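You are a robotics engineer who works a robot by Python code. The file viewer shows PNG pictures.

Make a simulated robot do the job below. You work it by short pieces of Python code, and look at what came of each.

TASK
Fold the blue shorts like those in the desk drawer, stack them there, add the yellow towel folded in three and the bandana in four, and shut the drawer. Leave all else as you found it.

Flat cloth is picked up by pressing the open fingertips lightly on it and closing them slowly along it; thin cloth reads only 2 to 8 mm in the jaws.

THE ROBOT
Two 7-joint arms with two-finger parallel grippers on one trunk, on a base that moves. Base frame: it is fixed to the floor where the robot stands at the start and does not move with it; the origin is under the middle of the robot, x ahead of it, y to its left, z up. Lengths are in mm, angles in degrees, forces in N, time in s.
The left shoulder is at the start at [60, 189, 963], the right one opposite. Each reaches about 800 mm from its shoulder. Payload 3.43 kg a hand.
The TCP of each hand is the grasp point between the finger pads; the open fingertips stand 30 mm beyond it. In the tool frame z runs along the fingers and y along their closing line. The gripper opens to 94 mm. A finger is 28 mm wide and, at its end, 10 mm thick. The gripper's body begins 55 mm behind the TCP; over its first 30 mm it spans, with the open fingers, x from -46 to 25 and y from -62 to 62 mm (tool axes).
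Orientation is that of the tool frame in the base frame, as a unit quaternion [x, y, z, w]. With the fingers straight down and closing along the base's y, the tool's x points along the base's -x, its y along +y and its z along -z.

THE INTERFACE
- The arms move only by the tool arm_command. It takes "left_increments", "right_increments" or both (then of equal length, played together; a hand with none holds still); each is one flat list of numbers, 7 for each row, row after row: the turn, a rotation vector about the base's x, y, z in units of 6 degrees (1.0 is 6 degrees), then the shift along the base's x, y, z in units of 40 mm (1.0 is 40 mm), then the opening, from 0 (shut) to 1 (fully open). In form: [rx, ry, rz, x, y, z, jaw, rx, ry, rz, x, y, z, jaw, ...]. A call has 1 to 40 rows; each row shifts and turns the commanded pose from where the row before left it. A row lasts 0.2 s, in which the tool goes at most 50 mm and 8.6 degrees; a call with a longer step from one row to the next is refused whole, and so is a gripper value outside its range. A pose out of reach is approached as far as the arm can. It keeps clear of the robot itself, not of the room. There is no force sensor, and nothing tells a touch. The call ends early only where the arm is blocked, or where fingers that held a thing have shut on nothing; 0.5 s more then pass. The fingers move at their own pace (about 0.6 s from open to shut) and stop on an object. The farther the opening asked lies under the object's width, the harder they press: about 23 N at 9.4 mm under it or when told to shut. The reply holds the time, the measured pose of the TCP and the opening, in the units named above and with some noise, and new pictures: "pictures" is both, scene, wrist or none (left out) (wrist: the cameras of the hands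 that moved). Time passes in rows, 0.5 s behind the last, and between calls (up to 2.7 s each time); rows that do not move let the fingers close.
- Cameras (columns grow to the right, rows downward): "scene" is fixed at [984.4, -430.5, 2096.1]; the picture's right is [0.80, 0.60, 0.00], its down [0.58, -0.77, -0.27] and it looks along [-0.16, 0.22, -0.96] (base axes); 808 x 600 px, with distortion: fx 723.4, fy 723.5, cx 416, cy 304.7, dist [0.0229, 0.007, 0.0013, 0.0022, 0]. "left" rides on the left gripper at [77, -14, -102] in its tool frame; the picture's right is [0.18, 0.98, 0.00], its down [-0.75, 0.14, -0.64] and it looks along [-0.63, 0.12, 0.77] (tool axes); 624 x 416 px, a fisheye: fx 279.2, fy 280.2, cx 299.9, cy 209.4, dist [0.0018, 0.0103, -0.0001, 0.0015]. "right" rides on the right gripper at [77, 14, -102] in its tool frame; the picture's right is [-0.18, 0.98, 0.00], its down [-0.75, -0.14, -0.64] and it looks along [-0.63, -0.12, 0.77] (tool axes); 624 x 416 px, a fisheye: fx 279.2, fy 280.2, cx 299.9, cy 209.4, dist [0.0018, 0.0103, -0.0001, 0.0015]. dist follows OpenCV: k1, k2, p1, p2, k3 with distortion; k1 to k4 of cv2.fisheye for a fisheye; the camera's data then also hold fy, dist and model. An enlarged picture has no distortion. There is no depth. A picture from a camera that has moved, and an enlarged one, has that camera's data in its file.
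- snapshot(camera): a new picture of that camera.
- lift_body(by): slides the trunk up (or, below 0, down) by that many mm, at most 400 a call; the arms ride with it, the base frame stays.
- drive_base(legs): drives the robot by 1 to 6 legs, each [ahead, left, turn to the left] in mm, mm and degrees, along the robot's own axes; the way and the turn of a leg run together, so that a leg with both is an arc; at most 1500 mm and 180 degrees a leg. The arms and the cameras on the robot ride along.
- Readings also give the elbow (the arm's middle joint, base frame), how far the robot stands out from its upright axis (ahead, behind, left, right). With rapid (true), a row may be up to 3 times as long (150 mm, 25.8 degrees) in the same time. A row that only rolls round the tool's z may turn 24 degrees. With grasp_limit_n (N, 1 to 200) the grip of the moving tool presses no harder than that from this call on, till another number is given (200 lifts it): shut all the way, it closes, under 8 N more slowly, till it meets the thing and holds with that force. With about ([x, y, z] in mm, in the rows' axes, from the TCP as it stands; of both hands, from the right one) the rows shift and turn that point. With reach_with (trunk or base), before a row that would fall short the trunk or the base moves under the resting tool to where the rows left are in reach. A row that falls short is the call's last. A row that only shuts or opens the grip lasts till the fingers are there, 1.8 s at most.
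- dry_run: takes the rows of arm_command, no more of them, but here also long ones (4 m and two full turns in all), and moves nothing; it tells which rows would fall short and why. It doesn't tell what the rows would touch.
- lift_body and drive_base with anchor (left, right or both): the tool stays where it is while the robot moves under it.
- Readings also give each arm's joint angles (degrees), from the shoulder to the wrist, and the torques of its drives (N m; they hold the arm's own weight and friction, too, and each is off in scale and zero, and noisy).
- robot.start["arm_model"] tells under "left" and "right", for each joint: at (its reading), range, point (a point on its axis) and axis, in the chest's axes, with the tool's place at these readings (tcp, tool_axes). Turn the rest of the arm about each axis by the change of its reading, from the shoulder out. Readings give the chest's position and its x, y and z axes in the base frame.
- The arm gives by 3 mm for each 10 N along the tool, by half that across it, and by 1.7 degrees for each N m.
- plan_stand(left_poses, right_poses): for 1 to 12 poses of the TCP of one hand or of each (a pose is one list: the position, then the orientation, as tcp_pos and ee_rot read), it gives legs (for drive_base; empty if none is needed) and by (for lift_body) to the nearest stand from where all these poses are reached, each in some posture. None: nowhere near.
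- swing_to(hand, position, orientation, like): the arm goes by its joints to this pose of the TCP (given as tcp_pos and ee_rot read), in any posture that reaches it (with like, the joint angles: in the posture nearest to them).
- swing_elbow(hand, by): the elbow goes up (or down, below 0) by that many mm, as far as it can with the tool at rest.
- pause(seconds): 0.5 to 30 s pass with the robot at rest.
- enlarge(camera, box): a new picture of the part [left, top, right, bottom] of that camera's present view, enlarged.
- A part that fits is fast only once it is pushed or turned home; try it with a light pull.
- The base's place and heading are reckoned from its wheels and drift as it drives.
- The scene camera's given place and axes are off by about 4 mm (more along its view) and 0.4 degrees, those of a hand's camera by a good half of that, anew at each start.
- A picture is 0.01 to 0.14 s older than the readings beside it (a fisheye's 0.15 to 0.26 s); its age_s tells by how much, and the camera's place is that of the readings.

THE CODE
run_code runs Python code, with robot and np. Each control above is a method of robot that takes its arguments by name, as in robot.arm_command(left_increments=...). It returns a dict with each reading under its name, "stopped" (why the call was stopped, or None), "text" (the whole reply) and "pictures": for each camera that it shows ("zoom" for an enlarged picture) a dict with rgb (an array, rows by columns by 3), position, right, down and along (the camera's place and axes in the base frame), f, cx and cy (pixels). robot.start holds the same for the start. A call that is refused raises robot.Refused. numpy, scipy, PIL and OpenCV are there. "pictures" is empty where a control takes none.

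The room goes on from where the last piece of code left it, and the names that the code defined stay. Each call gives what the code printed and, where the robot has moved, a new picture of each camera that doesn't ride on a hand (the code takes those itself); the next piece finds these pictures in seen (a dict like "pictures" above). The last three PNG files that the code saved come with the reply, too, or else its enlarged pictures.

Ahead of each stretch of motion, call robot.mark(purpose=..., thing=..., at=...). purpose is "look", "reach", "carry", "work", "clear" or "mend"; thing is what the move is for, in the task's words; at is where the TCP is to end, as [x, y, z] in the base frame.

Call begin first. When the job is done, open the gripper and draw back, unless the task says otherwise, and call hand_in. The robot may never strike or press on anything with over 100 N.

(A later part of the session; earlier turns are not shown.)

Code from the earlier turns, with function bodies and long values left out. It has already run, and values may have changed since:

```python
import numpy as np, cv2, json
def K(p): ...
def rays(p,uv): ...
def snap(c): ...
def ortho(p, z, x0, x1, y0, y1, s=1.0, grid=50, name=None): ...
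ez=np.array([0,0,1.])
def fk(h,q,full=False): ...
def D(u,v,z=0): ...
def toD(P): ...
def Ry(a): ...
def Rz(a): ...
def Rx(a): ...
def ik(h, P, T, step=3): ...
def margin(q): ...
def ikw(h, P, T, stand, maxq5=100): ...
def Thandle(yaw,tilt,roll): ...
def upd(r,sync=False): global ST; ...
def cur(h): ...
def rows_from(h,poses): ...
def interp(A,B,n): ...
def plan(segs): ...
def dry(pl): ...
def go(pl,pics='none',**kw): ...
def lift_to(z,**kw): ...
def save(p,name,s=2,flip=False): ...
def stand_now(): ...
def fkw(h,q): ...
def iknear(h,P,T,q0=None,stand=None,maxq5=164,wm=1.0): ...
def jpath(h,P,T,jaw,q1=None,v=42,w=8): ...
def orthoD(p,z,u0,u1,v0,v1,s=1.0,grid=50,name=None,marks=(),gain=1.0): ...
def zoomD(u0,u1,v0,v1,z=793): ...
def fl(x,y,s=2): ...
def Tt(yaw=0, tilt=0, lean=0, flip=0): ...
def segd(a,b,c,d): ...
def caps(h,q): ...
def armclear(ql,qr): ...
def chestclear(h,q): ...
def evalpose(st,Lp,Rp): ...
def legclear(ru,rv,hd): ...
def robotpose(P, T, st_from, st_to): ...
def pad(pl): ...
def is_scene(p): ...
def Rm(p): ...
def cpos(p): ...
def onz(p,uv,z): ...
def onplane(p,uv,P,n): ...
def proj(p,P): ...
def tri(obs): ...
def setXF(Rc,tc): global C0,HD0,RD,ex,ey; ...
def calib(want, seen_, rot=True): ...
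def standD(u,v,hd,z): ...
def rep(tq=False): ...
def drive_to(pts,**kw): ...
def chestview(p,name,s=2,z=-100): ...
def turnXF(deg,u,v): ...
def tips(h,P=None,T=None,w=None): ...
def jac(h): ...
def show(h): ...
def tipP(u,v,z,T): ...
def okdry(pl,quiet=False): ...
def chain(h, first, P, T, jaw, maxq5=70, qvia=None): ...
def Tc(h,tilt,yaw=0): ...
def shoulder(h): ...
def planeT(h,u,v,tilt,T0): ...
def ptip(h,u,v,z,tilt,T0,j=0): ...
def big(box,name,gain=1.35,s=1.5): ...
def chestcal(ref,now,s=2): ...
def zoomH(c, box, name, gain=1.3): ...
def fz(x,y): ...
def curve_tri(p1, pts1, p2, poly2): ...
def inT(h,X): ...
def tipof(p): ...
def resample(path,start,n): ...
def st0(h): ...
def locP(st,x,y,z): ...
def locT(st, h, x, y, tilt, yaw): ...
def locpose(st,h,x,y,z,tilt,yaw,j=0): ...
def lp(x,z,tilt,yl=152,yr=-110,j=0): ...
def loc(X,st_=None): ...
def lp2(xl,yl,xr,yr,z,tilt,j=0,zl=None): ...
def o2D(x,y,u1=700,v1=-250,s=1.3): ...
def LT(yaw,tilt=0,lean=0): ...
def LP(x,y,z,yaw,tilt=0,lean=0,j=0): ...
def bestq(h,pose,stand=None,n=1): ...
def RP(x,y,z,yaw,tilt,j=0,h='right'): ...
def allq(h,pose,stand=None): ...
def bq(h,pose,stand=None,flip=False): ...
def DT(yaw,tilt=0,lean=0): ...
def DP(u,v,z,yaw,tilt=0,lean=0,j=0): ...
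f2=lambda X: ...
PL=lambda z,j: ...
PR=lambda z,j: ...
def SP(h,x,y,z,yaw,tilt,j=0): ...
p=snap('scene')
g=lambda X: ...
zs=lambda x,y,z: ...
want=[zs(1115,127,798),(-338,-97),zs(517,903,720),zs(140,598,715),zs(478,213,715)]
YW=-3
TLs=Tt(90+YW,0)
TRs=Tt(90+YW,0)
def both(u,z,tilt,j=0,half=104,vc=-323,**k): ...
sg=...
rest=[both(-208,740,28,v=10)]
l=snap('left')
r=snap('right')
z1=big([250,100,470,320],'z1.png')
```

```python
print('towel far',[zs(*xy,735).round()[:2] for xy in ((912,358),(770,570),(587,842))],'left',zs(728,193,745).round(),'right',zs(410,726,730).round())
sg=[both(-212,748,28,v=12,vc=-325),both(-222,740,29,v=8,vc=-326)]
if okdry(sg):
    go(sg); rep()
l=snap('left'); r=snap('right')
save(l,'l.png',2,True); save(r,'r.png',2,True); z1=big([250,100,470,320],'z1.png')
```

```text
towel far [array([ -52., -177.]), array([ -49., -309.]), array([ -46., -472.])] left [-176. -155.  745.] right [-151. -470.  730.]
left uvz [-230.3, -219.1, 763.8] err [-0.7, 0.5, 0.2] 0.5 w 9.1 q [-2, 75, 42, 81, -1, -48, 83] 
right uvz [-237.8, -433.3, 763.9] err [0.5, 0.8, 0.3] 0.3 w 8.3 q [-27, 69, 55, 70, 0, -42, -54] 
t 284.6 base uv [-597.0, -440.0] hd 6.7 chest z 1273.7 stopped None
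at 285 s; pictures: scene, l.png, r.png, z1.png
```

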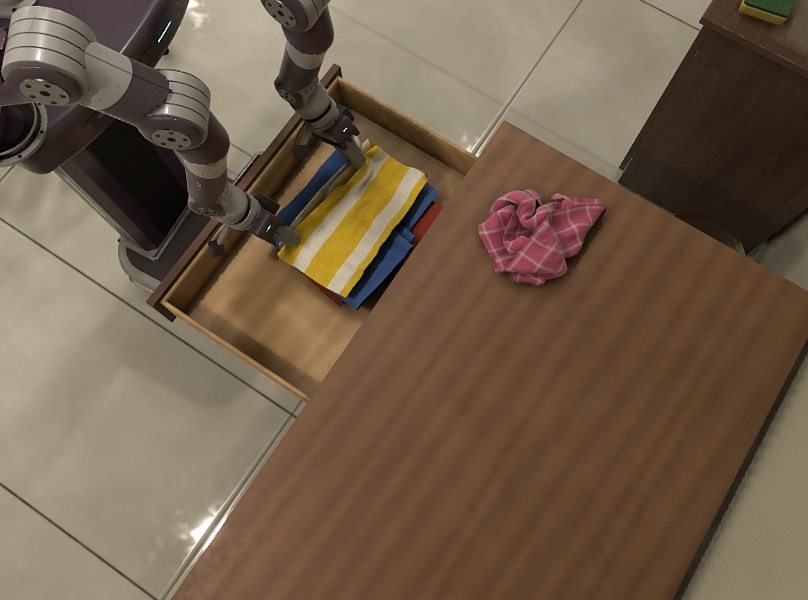

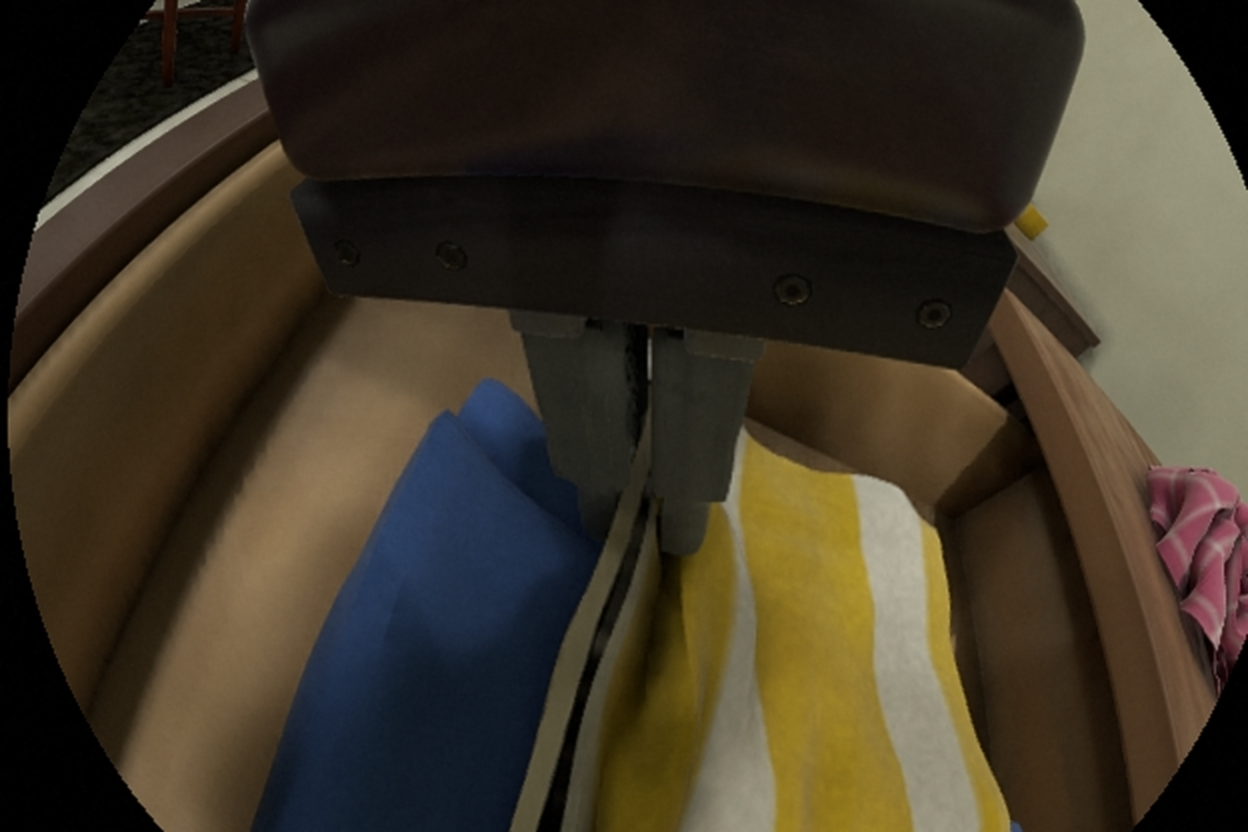

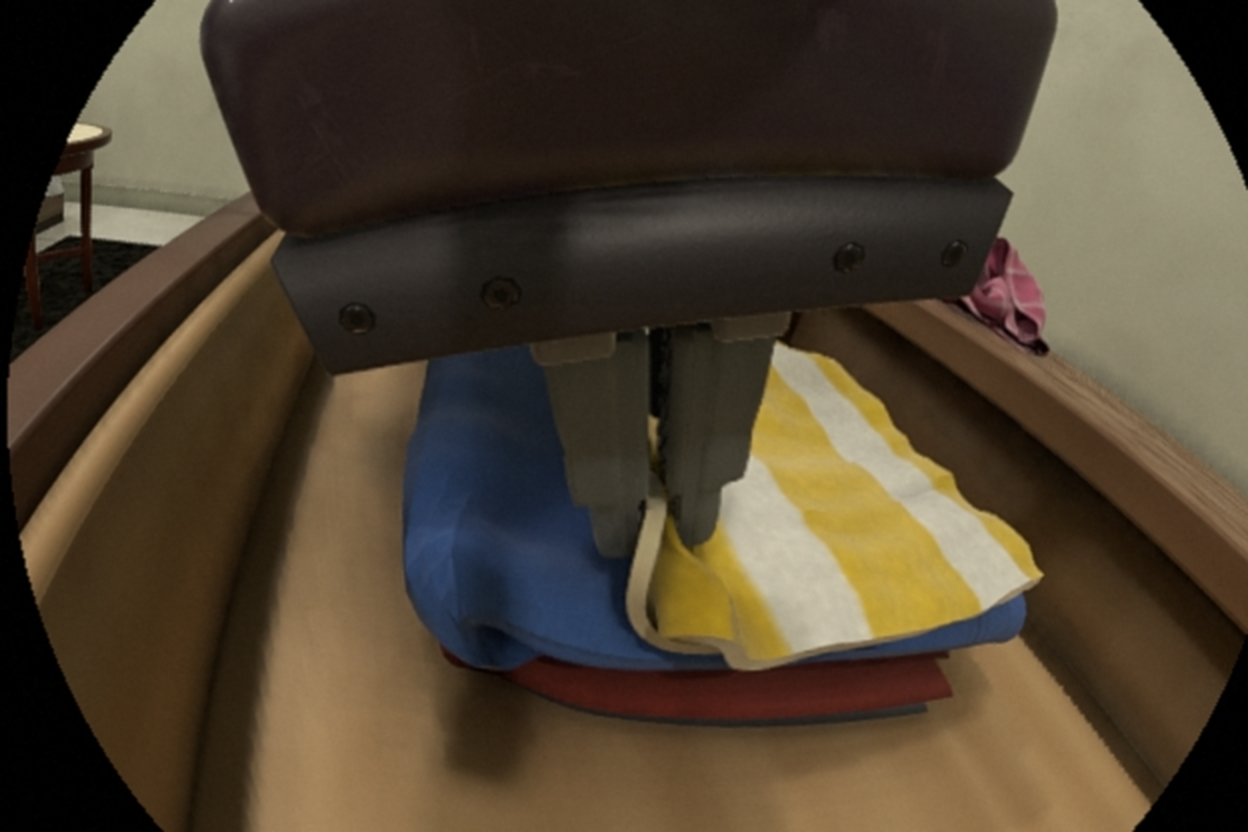

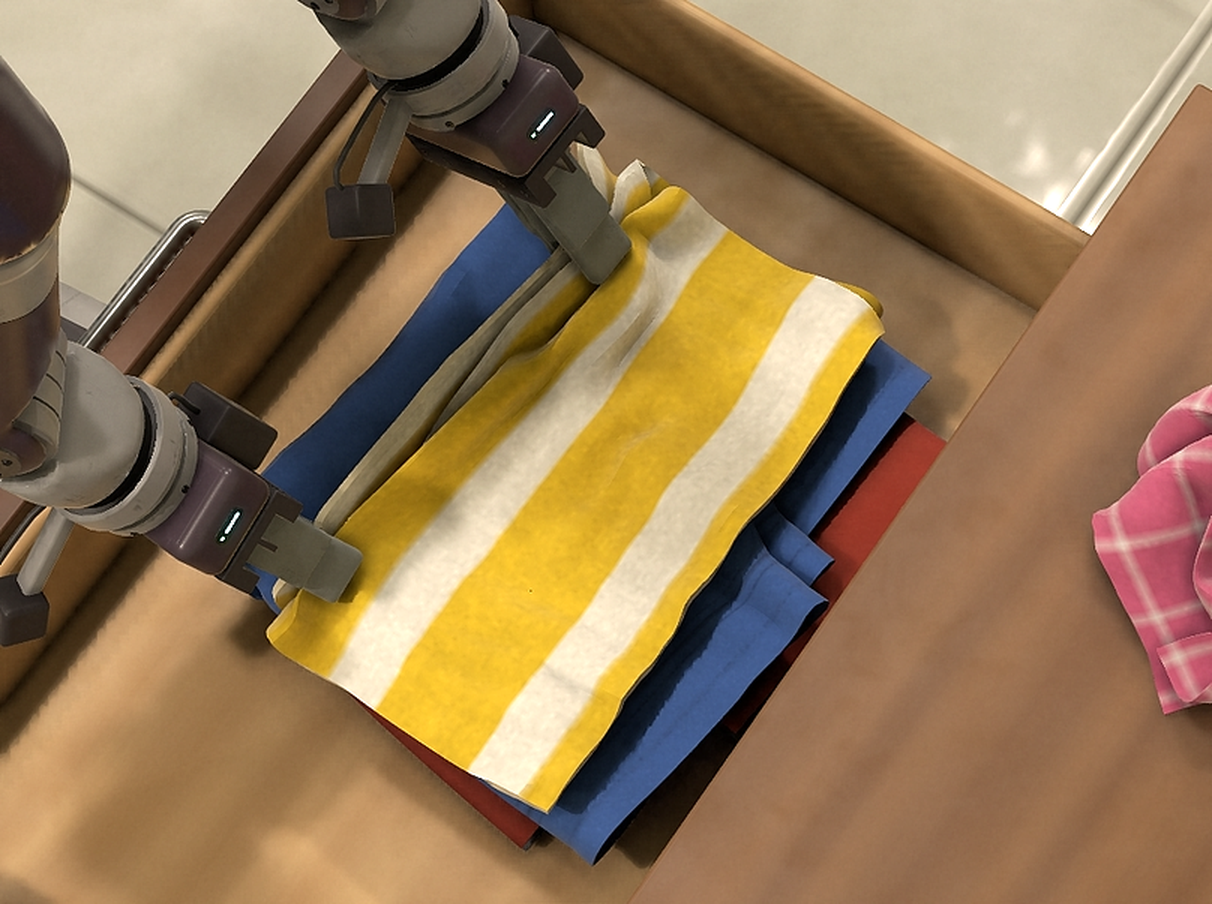

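```python
sg=[both(-227,737,25,0.30,n=2,vc=-326),both(-243,732,15,0.28,v=8,w=5,vc=-326),both(-268,729,6,0.22,v=8,w=5,vc=-326),both(-272,770,6,0.3,v=20,vc=-326),both(-225,880,10,0.5,v=36,vc=-326)]
if okdry(sg):
    robot.mark(purpose='clear',thing='yellow towel',at=sg[-1]['right'][0].tolist())
    go(sg); rep()
l=snap('left'); r=snap('right')
save(l,'l.png',2,True); save(r,'r.png',2,True); z1=big([250,100,470,320],'z1.png')
```

```text
left uvz [-224.1, -218.5, 906.6] err [0.1, 0.4, 0.0] 0.3 w 47.3 q [-2, 45, 35, 103, 0, -13, 83] 
right uvz [-234.6, -429.2, 907.0] err [-0.2, -0.0, 0.4] 0.3 w 47.1 q [-27, 38, 48, 93, -1, -8, -52] 
t 292.0 base uv [-597.0, -440.0] hd 6.7 chest z 1273.7 stopped None
at 292 s; pictures: scene, l.png, r.png, z1.png
```

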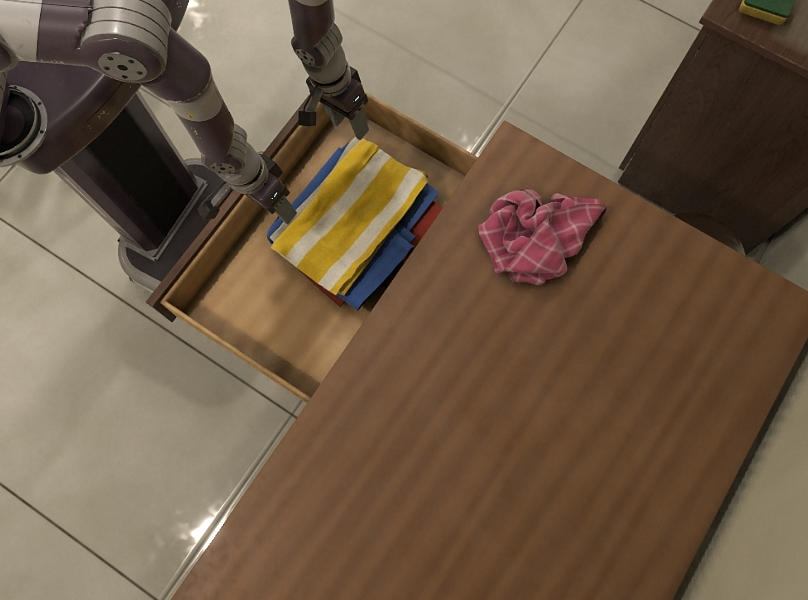

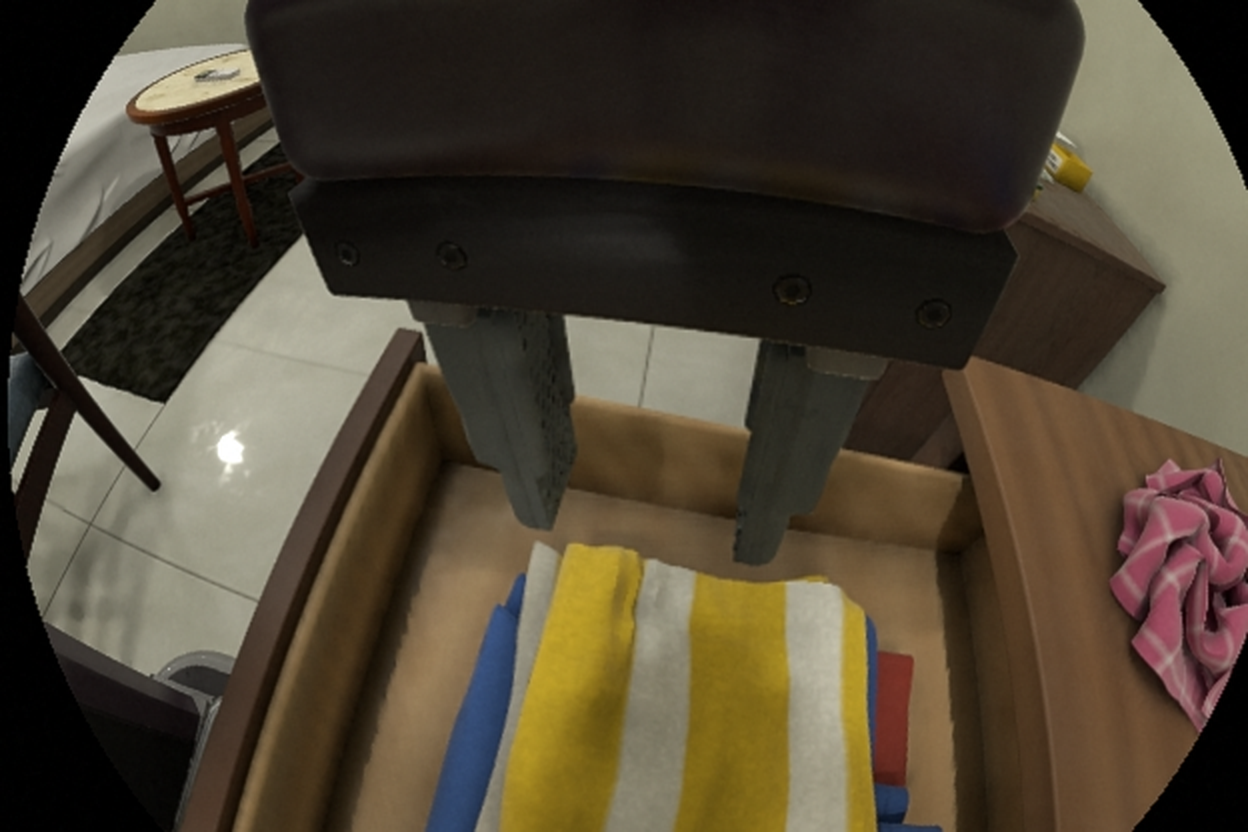

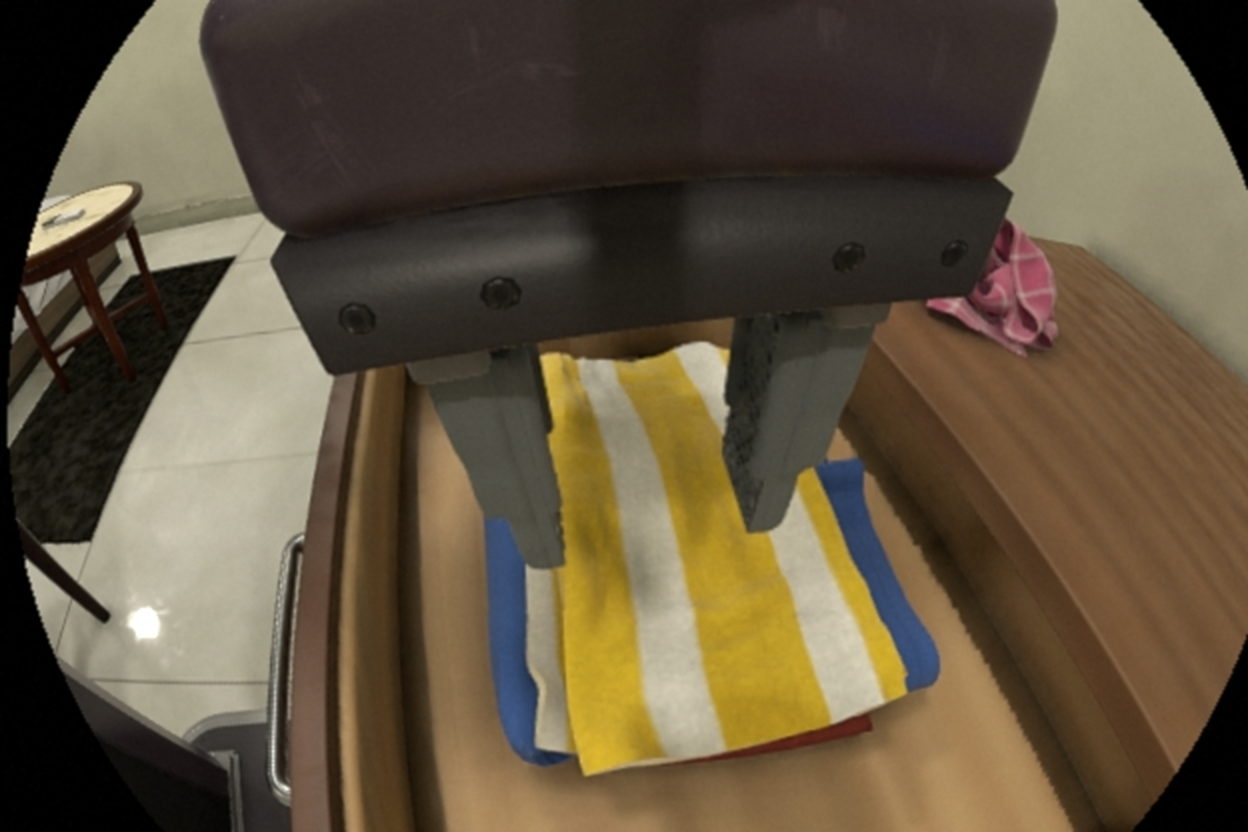

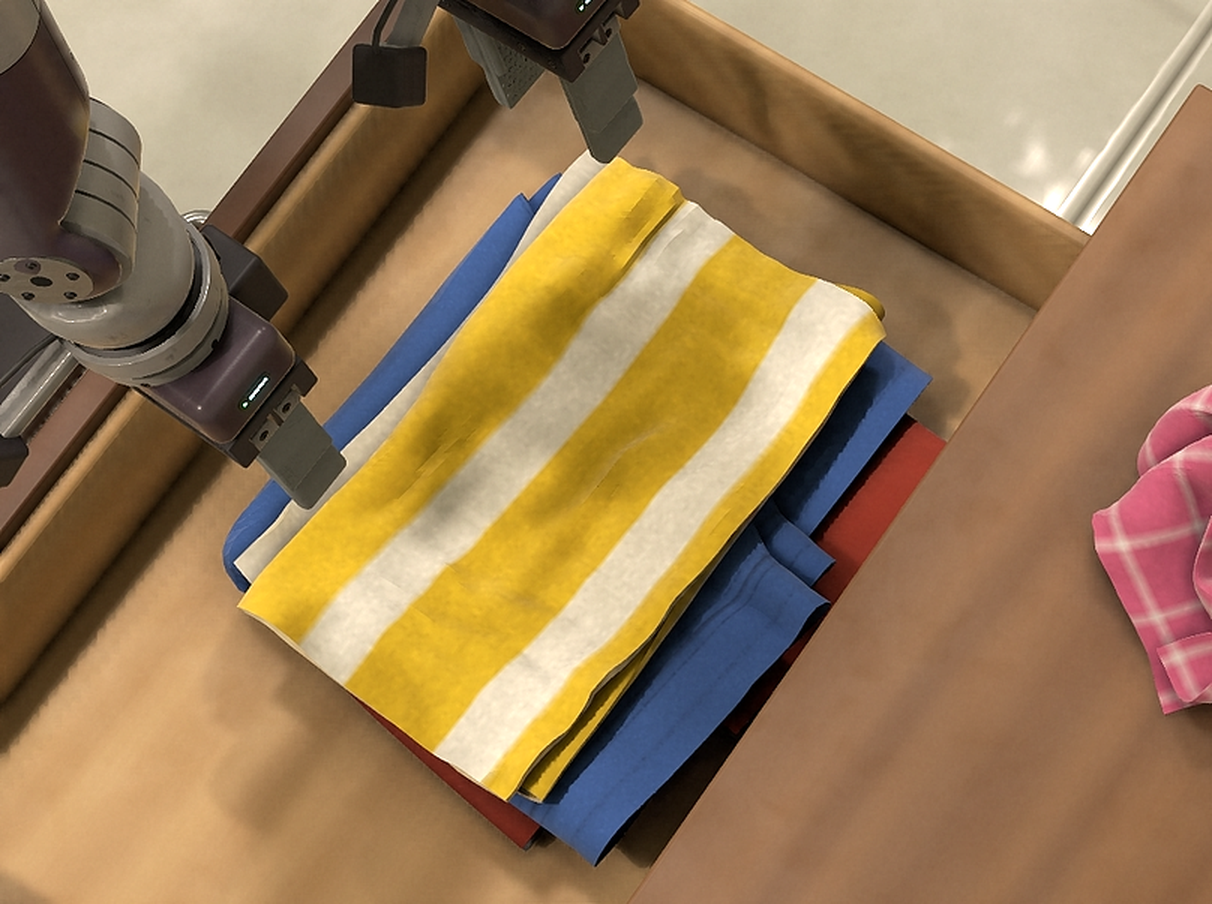

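```python
Z=lambda x,y:((x+.5)/1.5-.5,(y+.5)/1.5-.5)
for nm,obs in {'near-left fold':[(z1,Z(620,157)),(l,fl(570,545))],'white2 left far':[(z1,Z(738,237)),(l,fl(697,572)),(r,fl(614,362))],'white1 left near':[(z1,Z(813,278)),(l,fl(788,583)),(r,fl(675,348))],'near-right':[(z1,Z(238,605)),(r,fl(584,774))],'white1 right':[(z1,Z(432,752)),(r,fl(831,723))],'far right':[(z1,Z(508,800)),(r,fl(907,688))],'blue far right':[(z1,Z(597,864)),(r,fl(936,680))]}.items():
    X,e=tri(obs); print(nm,toD(X).round(),e)
zb=big([465,170,620,300],'zb.png',1.5,1.5)
zl=zoomH('left',[1000,440,1248,760],'zl.png'); zr=zoomH('right',[900,190,1090,380],'zr.png')
```

```text
near-left fold [-243. -158.  717.] [1.4, 1.4]
white2 left far [-170. -159.  714.] [1.3, 2.2, 3.2]
white1 left near [-120. -164.  730.] [0.6, 3.1, 3.5]
near-right [-254. -468.  739.] [1.2, 1.2]
white1 right [-133. -476.  737.] [0.3, 0.3]
far right [ -87. -475.  743.] [1.7, 1.7]
blue far right [ -41. -472.  710.] [1.4, 1.4]
at 292 s; pictures: zb.png, zl.png, zr.png
```

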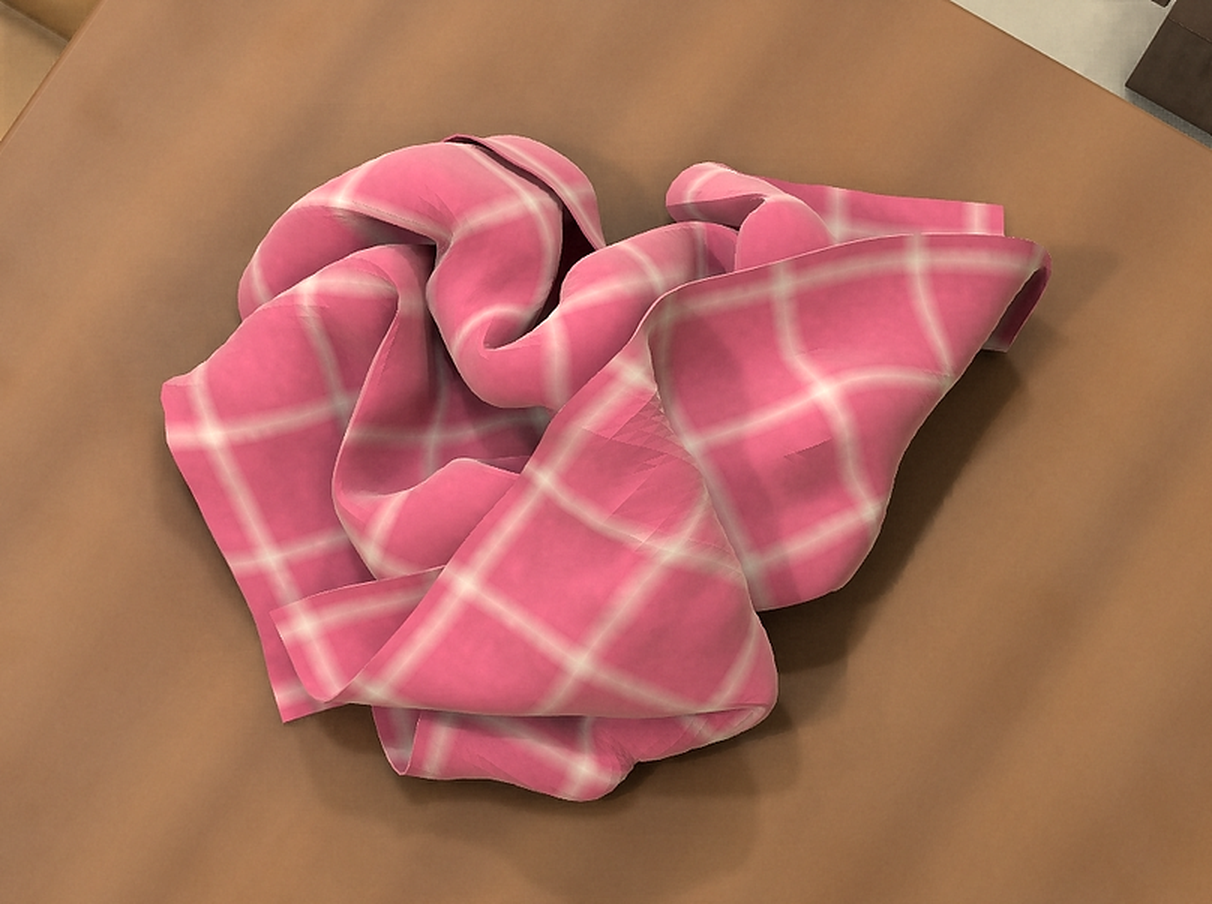

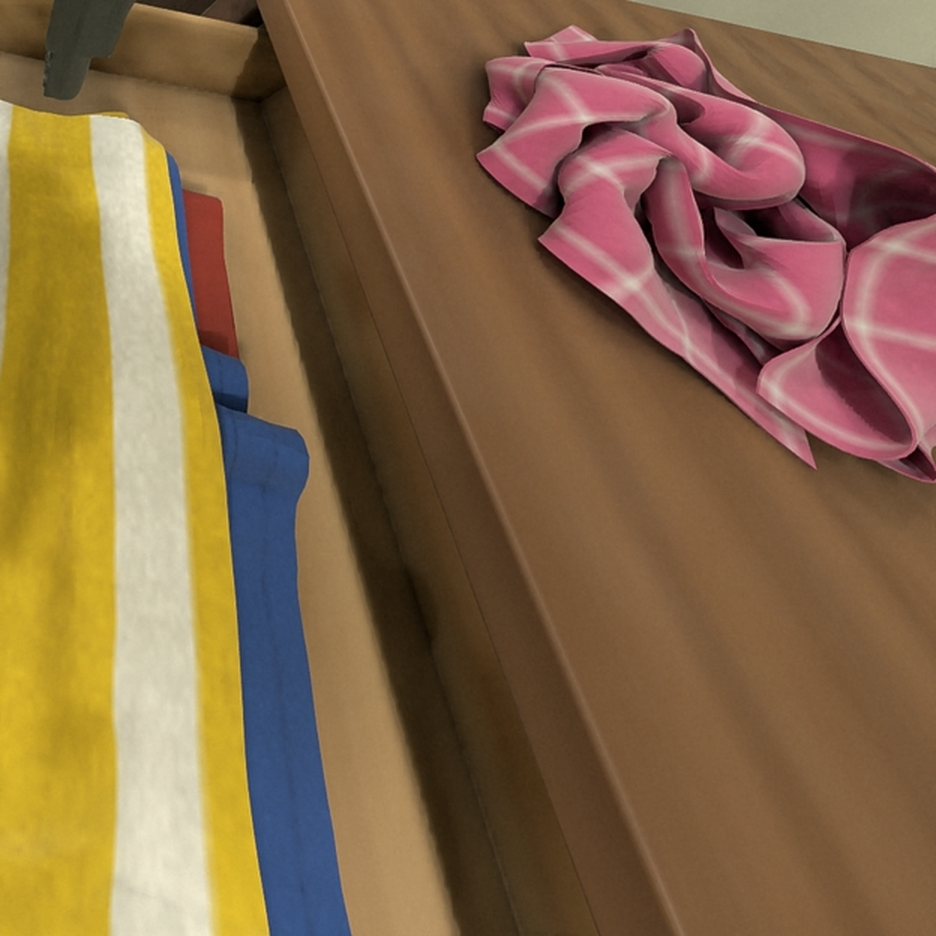

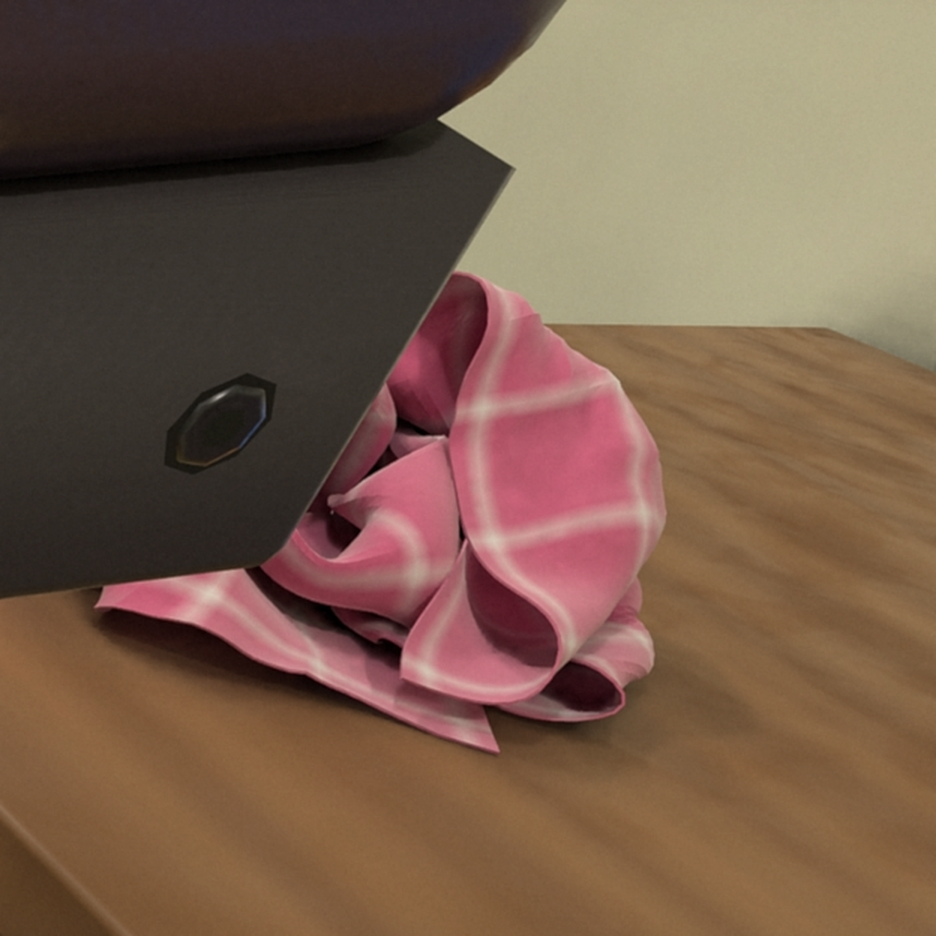

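```python
for nm,obs in {'C3':[(zb,Z(283,722)),(zr,fz(498,752))],'C1':[(zb,Z(272,612)),(zr,fz(402,677))],'curl':[(zb,Z(330,700)),(zr,fz(555,660))],'kink':[(zb,Z(165,385)),(zr,fz(97,605))],'x':[(zb,Z(462,585)),(zr,fz(495,543))],'x2':[(zb,Z(540,480)),(zr,fz(480,405))]}.items():
    X,e=tri(obs); print(nm,toD(X).round(),e)
for nm,xy in {'C3':(283,722),'C3e1':(225,548),'C3e2':(365,700),'C4':(1003,207),'C4e1':(760,178),'C4e2':(1003,236),'C2':(1005,350)}.items(): print(nm,toD(onz(zb,Z(*xy),800)).round())
orthoD(zb,800,30,330,-330,0,3,50,'o.png',gain=1.4);
```

```text
C3 [ 154. -284.  796.] [4.0, 4.0]
C1 [ 136. -262.  806.] [3.8, 3.8]
curl [ 163. -278.  818.] [5.6, 5.6]
kink [  75. -220.  803.] [5.0, 5.0]
x [ 176. -236.  829.] [4.1, 4.1]
x2 [ 180. -208.  854.] [5.0, 5.0]
C3 [ 156. -289.  800.]
C3e1 [ 116. -255.  800.]
C3e2 [ 171. -272.  800.]
C4 [245. -50. 800.]
C4e1 [184. -80. 800.]
C4e2 [249. -58. 800.]
C2 [266. -87. 800.]
at 292 s; pictures: o.png
```

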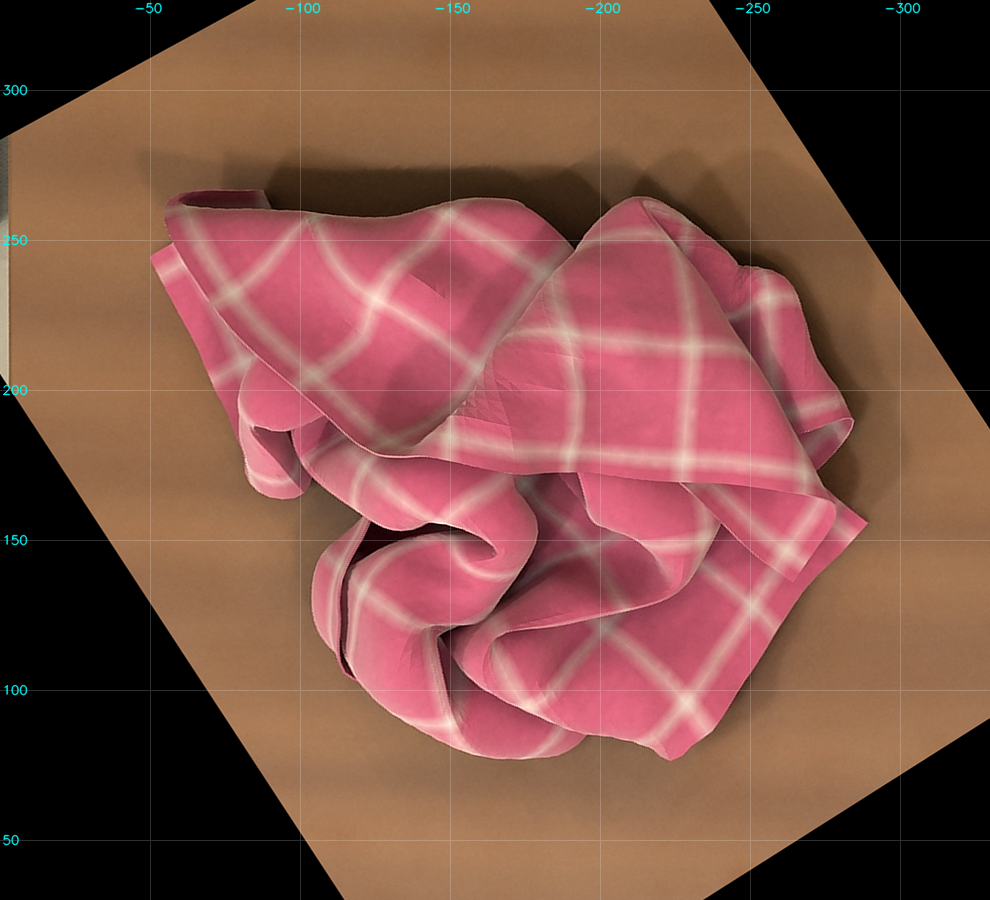

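```python
C3=np.array([156,-289.]); e3=np.array([-0.77,0.64]); n3=np.array([0.64,0.77])
C4=np.array([245,-52.]); e4=np.array([-0.9,-0.44]); n4=np.array([0.44,-0.9])
p3=C3+e3*26-n3*5; p4=C4+e4*26+n4*2
print(p3,p4)
for stv in [(-368,-300,0),(-368,-250,0),(-360,-300,-5),(-345,-200,-5)]:
  for cz in (1274,1220,1170):
    sd=standD(*stv,cz)
    print(stv,cz,bq('left',DP(*p4,803,-64),sd),bq('right',DP(*p3,803,50),sd))
```

```text
[ 132.78 -276.21] [222.48 -65.24]
(-368, -300, 0) 1274 [5, 101, -4, 35, 0, 48, -69] [-26, 88, 2, 58, 0, 32, -24]
(-368, -300, 0) 1220 [5, 89, -6, 52, 0, 44, -69] [-26, 78, 3, 67, 0, 32, -24]
(-368, -300, 0) 1170 [5, 77, 1, 56, 0, 45, -69] [-26, 69, 5, 72, 0, 34, -24]
(-368, -250, 0) 1274 [0, 100, -3, 36, 0, 47, -64] [-20, 83, 6, 64, 0, 27, -30]
(-368, -250, 0) 1220 [0, 86, 2, 49, 0, 44, -64] [-20, 72, 10, 70, 0, 28, -30]
(-368, -250, 0) 1170 [0, 79, -4, 60, 0, 44, -64] [-20, 64, 9, 77, 0, 30, -30]
(-360, -300, -5) 1274 [11, 92, 0, 49, 0, 38, -70] [-31, 89, 3, 53, 0, 35, -24]
(-360, -300, -5) 1220 [11, 82, 1, 61, 0, 37, -70] [-31, 82, -4, 68, 0, 34, -24]
(-360, -300, -5) 1170 [11, 77, -6, 71, 0, 38, -70] [-31, 72, 1, 71, 0, 36, -24]
(-345, -200, -5) 1274 [-1, 90, 0, 58, 0, 33, -58] [-20, 78, 14, 66, 0, 23, -35]
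(-345, -200, -5) 1220 [-1, 79, 2, 66, 0, 33, -58] [-20, 72, 6, 79, 0, 23, -35]
(-345, -200, -5) 1170 [-1, 69, 5, 71, 0, 35, -58] [-20, 61, 11, 82, 0, 26, -35]
at 292 s; pictures: none, as the robot has not moved
```

```python
robot.mark(purpose='reach',thing='bandana',at=[float(x) for x in D(*p3,831)])
r_=drive_to([(-370,-300,0)]); rep()
sg=[dict(left=DP(150,-70,915,0,3,0,0.4),right=DP(90,-310,900,62,3,0,0.4),v=30,w=8),dict(left=DP(p4[0]-6,p4[1]+14,872,-64,0,0,0.4),right=DP(p3[0]-10,p3[1]-12,865,50,0,0,0.4),v=30,w=8)]
if not r_['stopped'] and okdry(sg):
    go(sg); rep()
l=snap('left'); r=snap('right')
save(l,'l.png',2,True); save(r,'r.png',2,True)
```

```text
left uvz [26.2, -126.3, 905.9] err [0.0, 0.0, 0.0] 0.0 w 47.3 q [-2, 45, 35, 103, 0, -13, 83] 
right uvz [-9.5, -334.0, 906.6] err [0.0, 0.0, 0.0] 0.0 w 47.1 q [-27, 38, 48, 93, -1, -8, -52] 
t 294.4 base uv [-375.0, -300.0] hd -0.2 chest z 1273.8 stopped None
DRY 20 left hand would fall short: row 6, 8, 9, 10, 11, 17, 18, 19, 20 (row 6: the arm can't take that pose from this posture; short by 11.0 mm and 6.0 degrees; another posture of the arm reaches the last pose; with reach_with the robot looks for a place from which the rows are in reach)
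right hand would fall short: row 7, 8, 9, 10, 11, 12, 13, 14, 15, 16, 17, 18, 19, 20 (row 7: joint 7 at its end (1 is at the shoulder); short by 10.0 mm and 2.0 degrees; another posture of the arm reaches the last pose; with reach_with the robot looks for a place from which the rows are in reach)
at 294 s; pictures: scene, l.png, r.png
```

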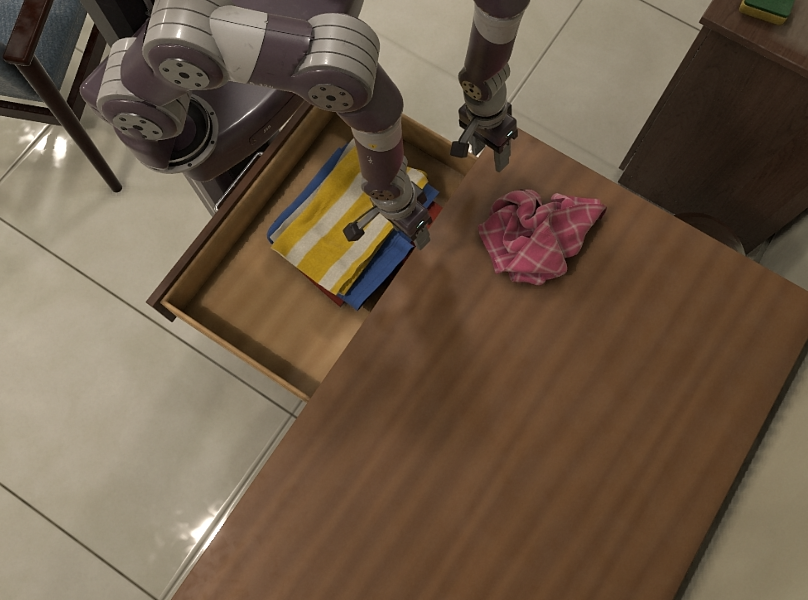

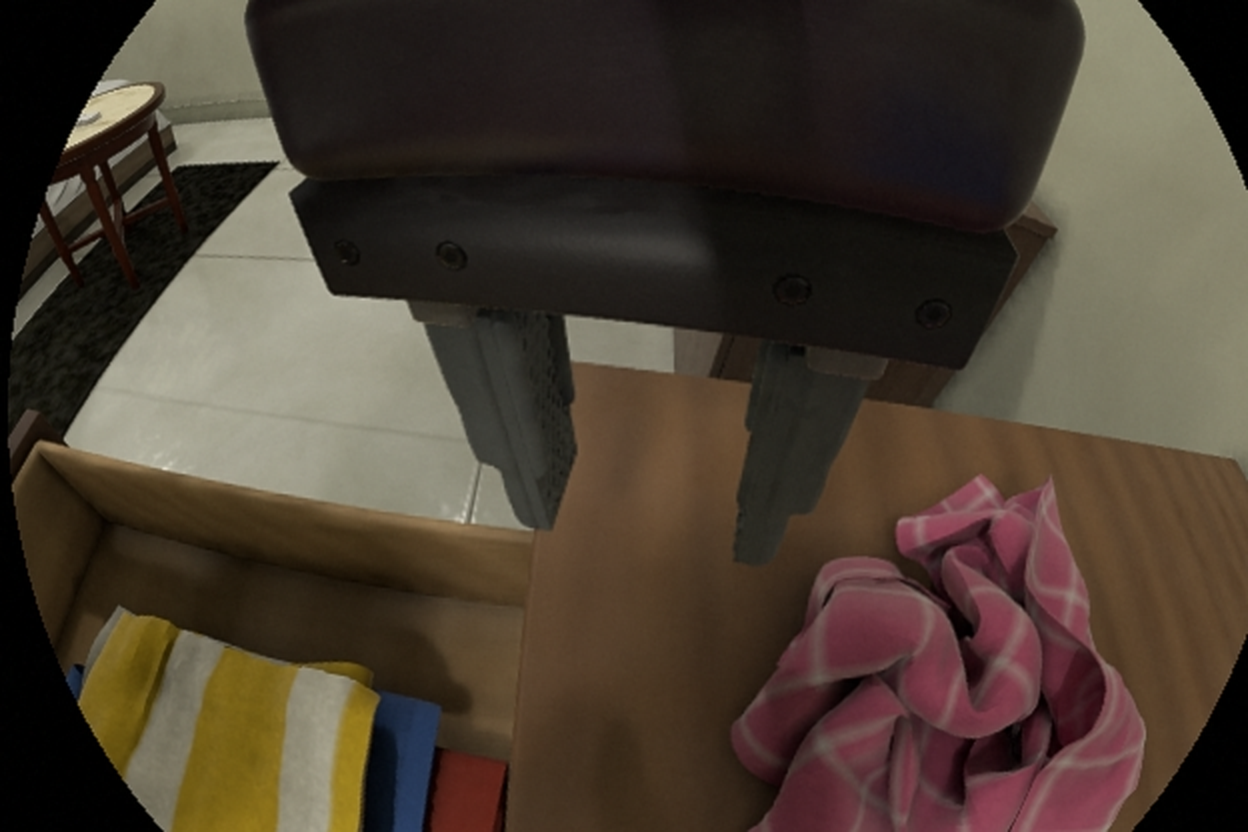

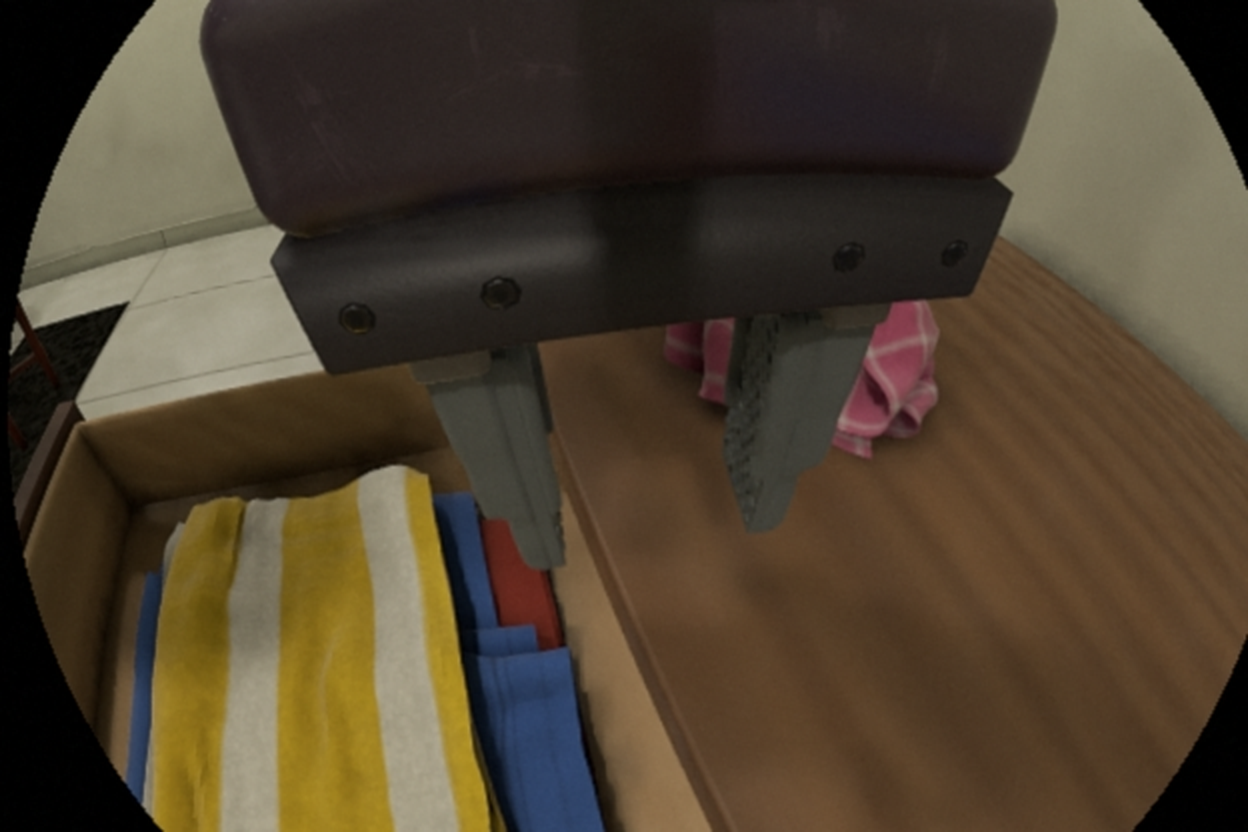

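```python
tl_=DP(p4[0]-6,p4[1]+14,880,-64,0,0,0.4); tr_=DP(p3[0]-10,p3[1]-12,865,50,0,0,0.4)
a=jpath('left',*tl_,q1=np.array(bq('left',tl_),float)); b=jpath('right',*tr_,q1=np.array(bq('right',tr_),float))
print(len(a),len(b))
print([tuple(toD(tipof(x)).round().astype(int).tolist()) for x in a[::3]])
print([tuple(toD(tipof(x)).round().astype(int).tolist()) for x in b[::2]])
```

```text
19 4
[(44, -124, 876), (81, -116, 869), (116, -106, 865), (148, -94, 864), (175, -81, 867), (198, -66, 872), (216, -51, 880)]
[(32, -318, 873), (97, -296, 866)]
at 294 s; pictures: none, as the robot has not moved
```

```python
a2=[(P+ez*28*np.sin(np.pi*(i+1)/len(a)),T,j) for i,(P,T,j) in enumerate(a)]
b2=resample(b,st0('right') if callable(st0) else None,12)
pl=pad({'left':a2,'right':b2})
if okdry(pl):
    go(pl); rep()
l=snap('left'); r=snap('right')
zl=zoomH('left',[420,380,860,820],'zl.png'); zr=zoomH('right',[420,360,860,800],'zr.png')
```

```text
left uvz [215.8, -51.4, 907.5] err [-0.6, -0.1, 0.5] 0.3 w 38.5 q [7, 79, 4, 55, 0, 42, -70] 
right uvz [122.4, -288.9, 892.1] err [-0.4, -0.6, 0.1] 0.3 w 38.2 q [-25, 64, 24, 59, -1, 32, -24] 
t 299.3 base uv [-375.0, -300.0] hd -0.2 chest z 1273.8 stopped None
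at 299 s; pictures: scene, zl.png, zr.png
```

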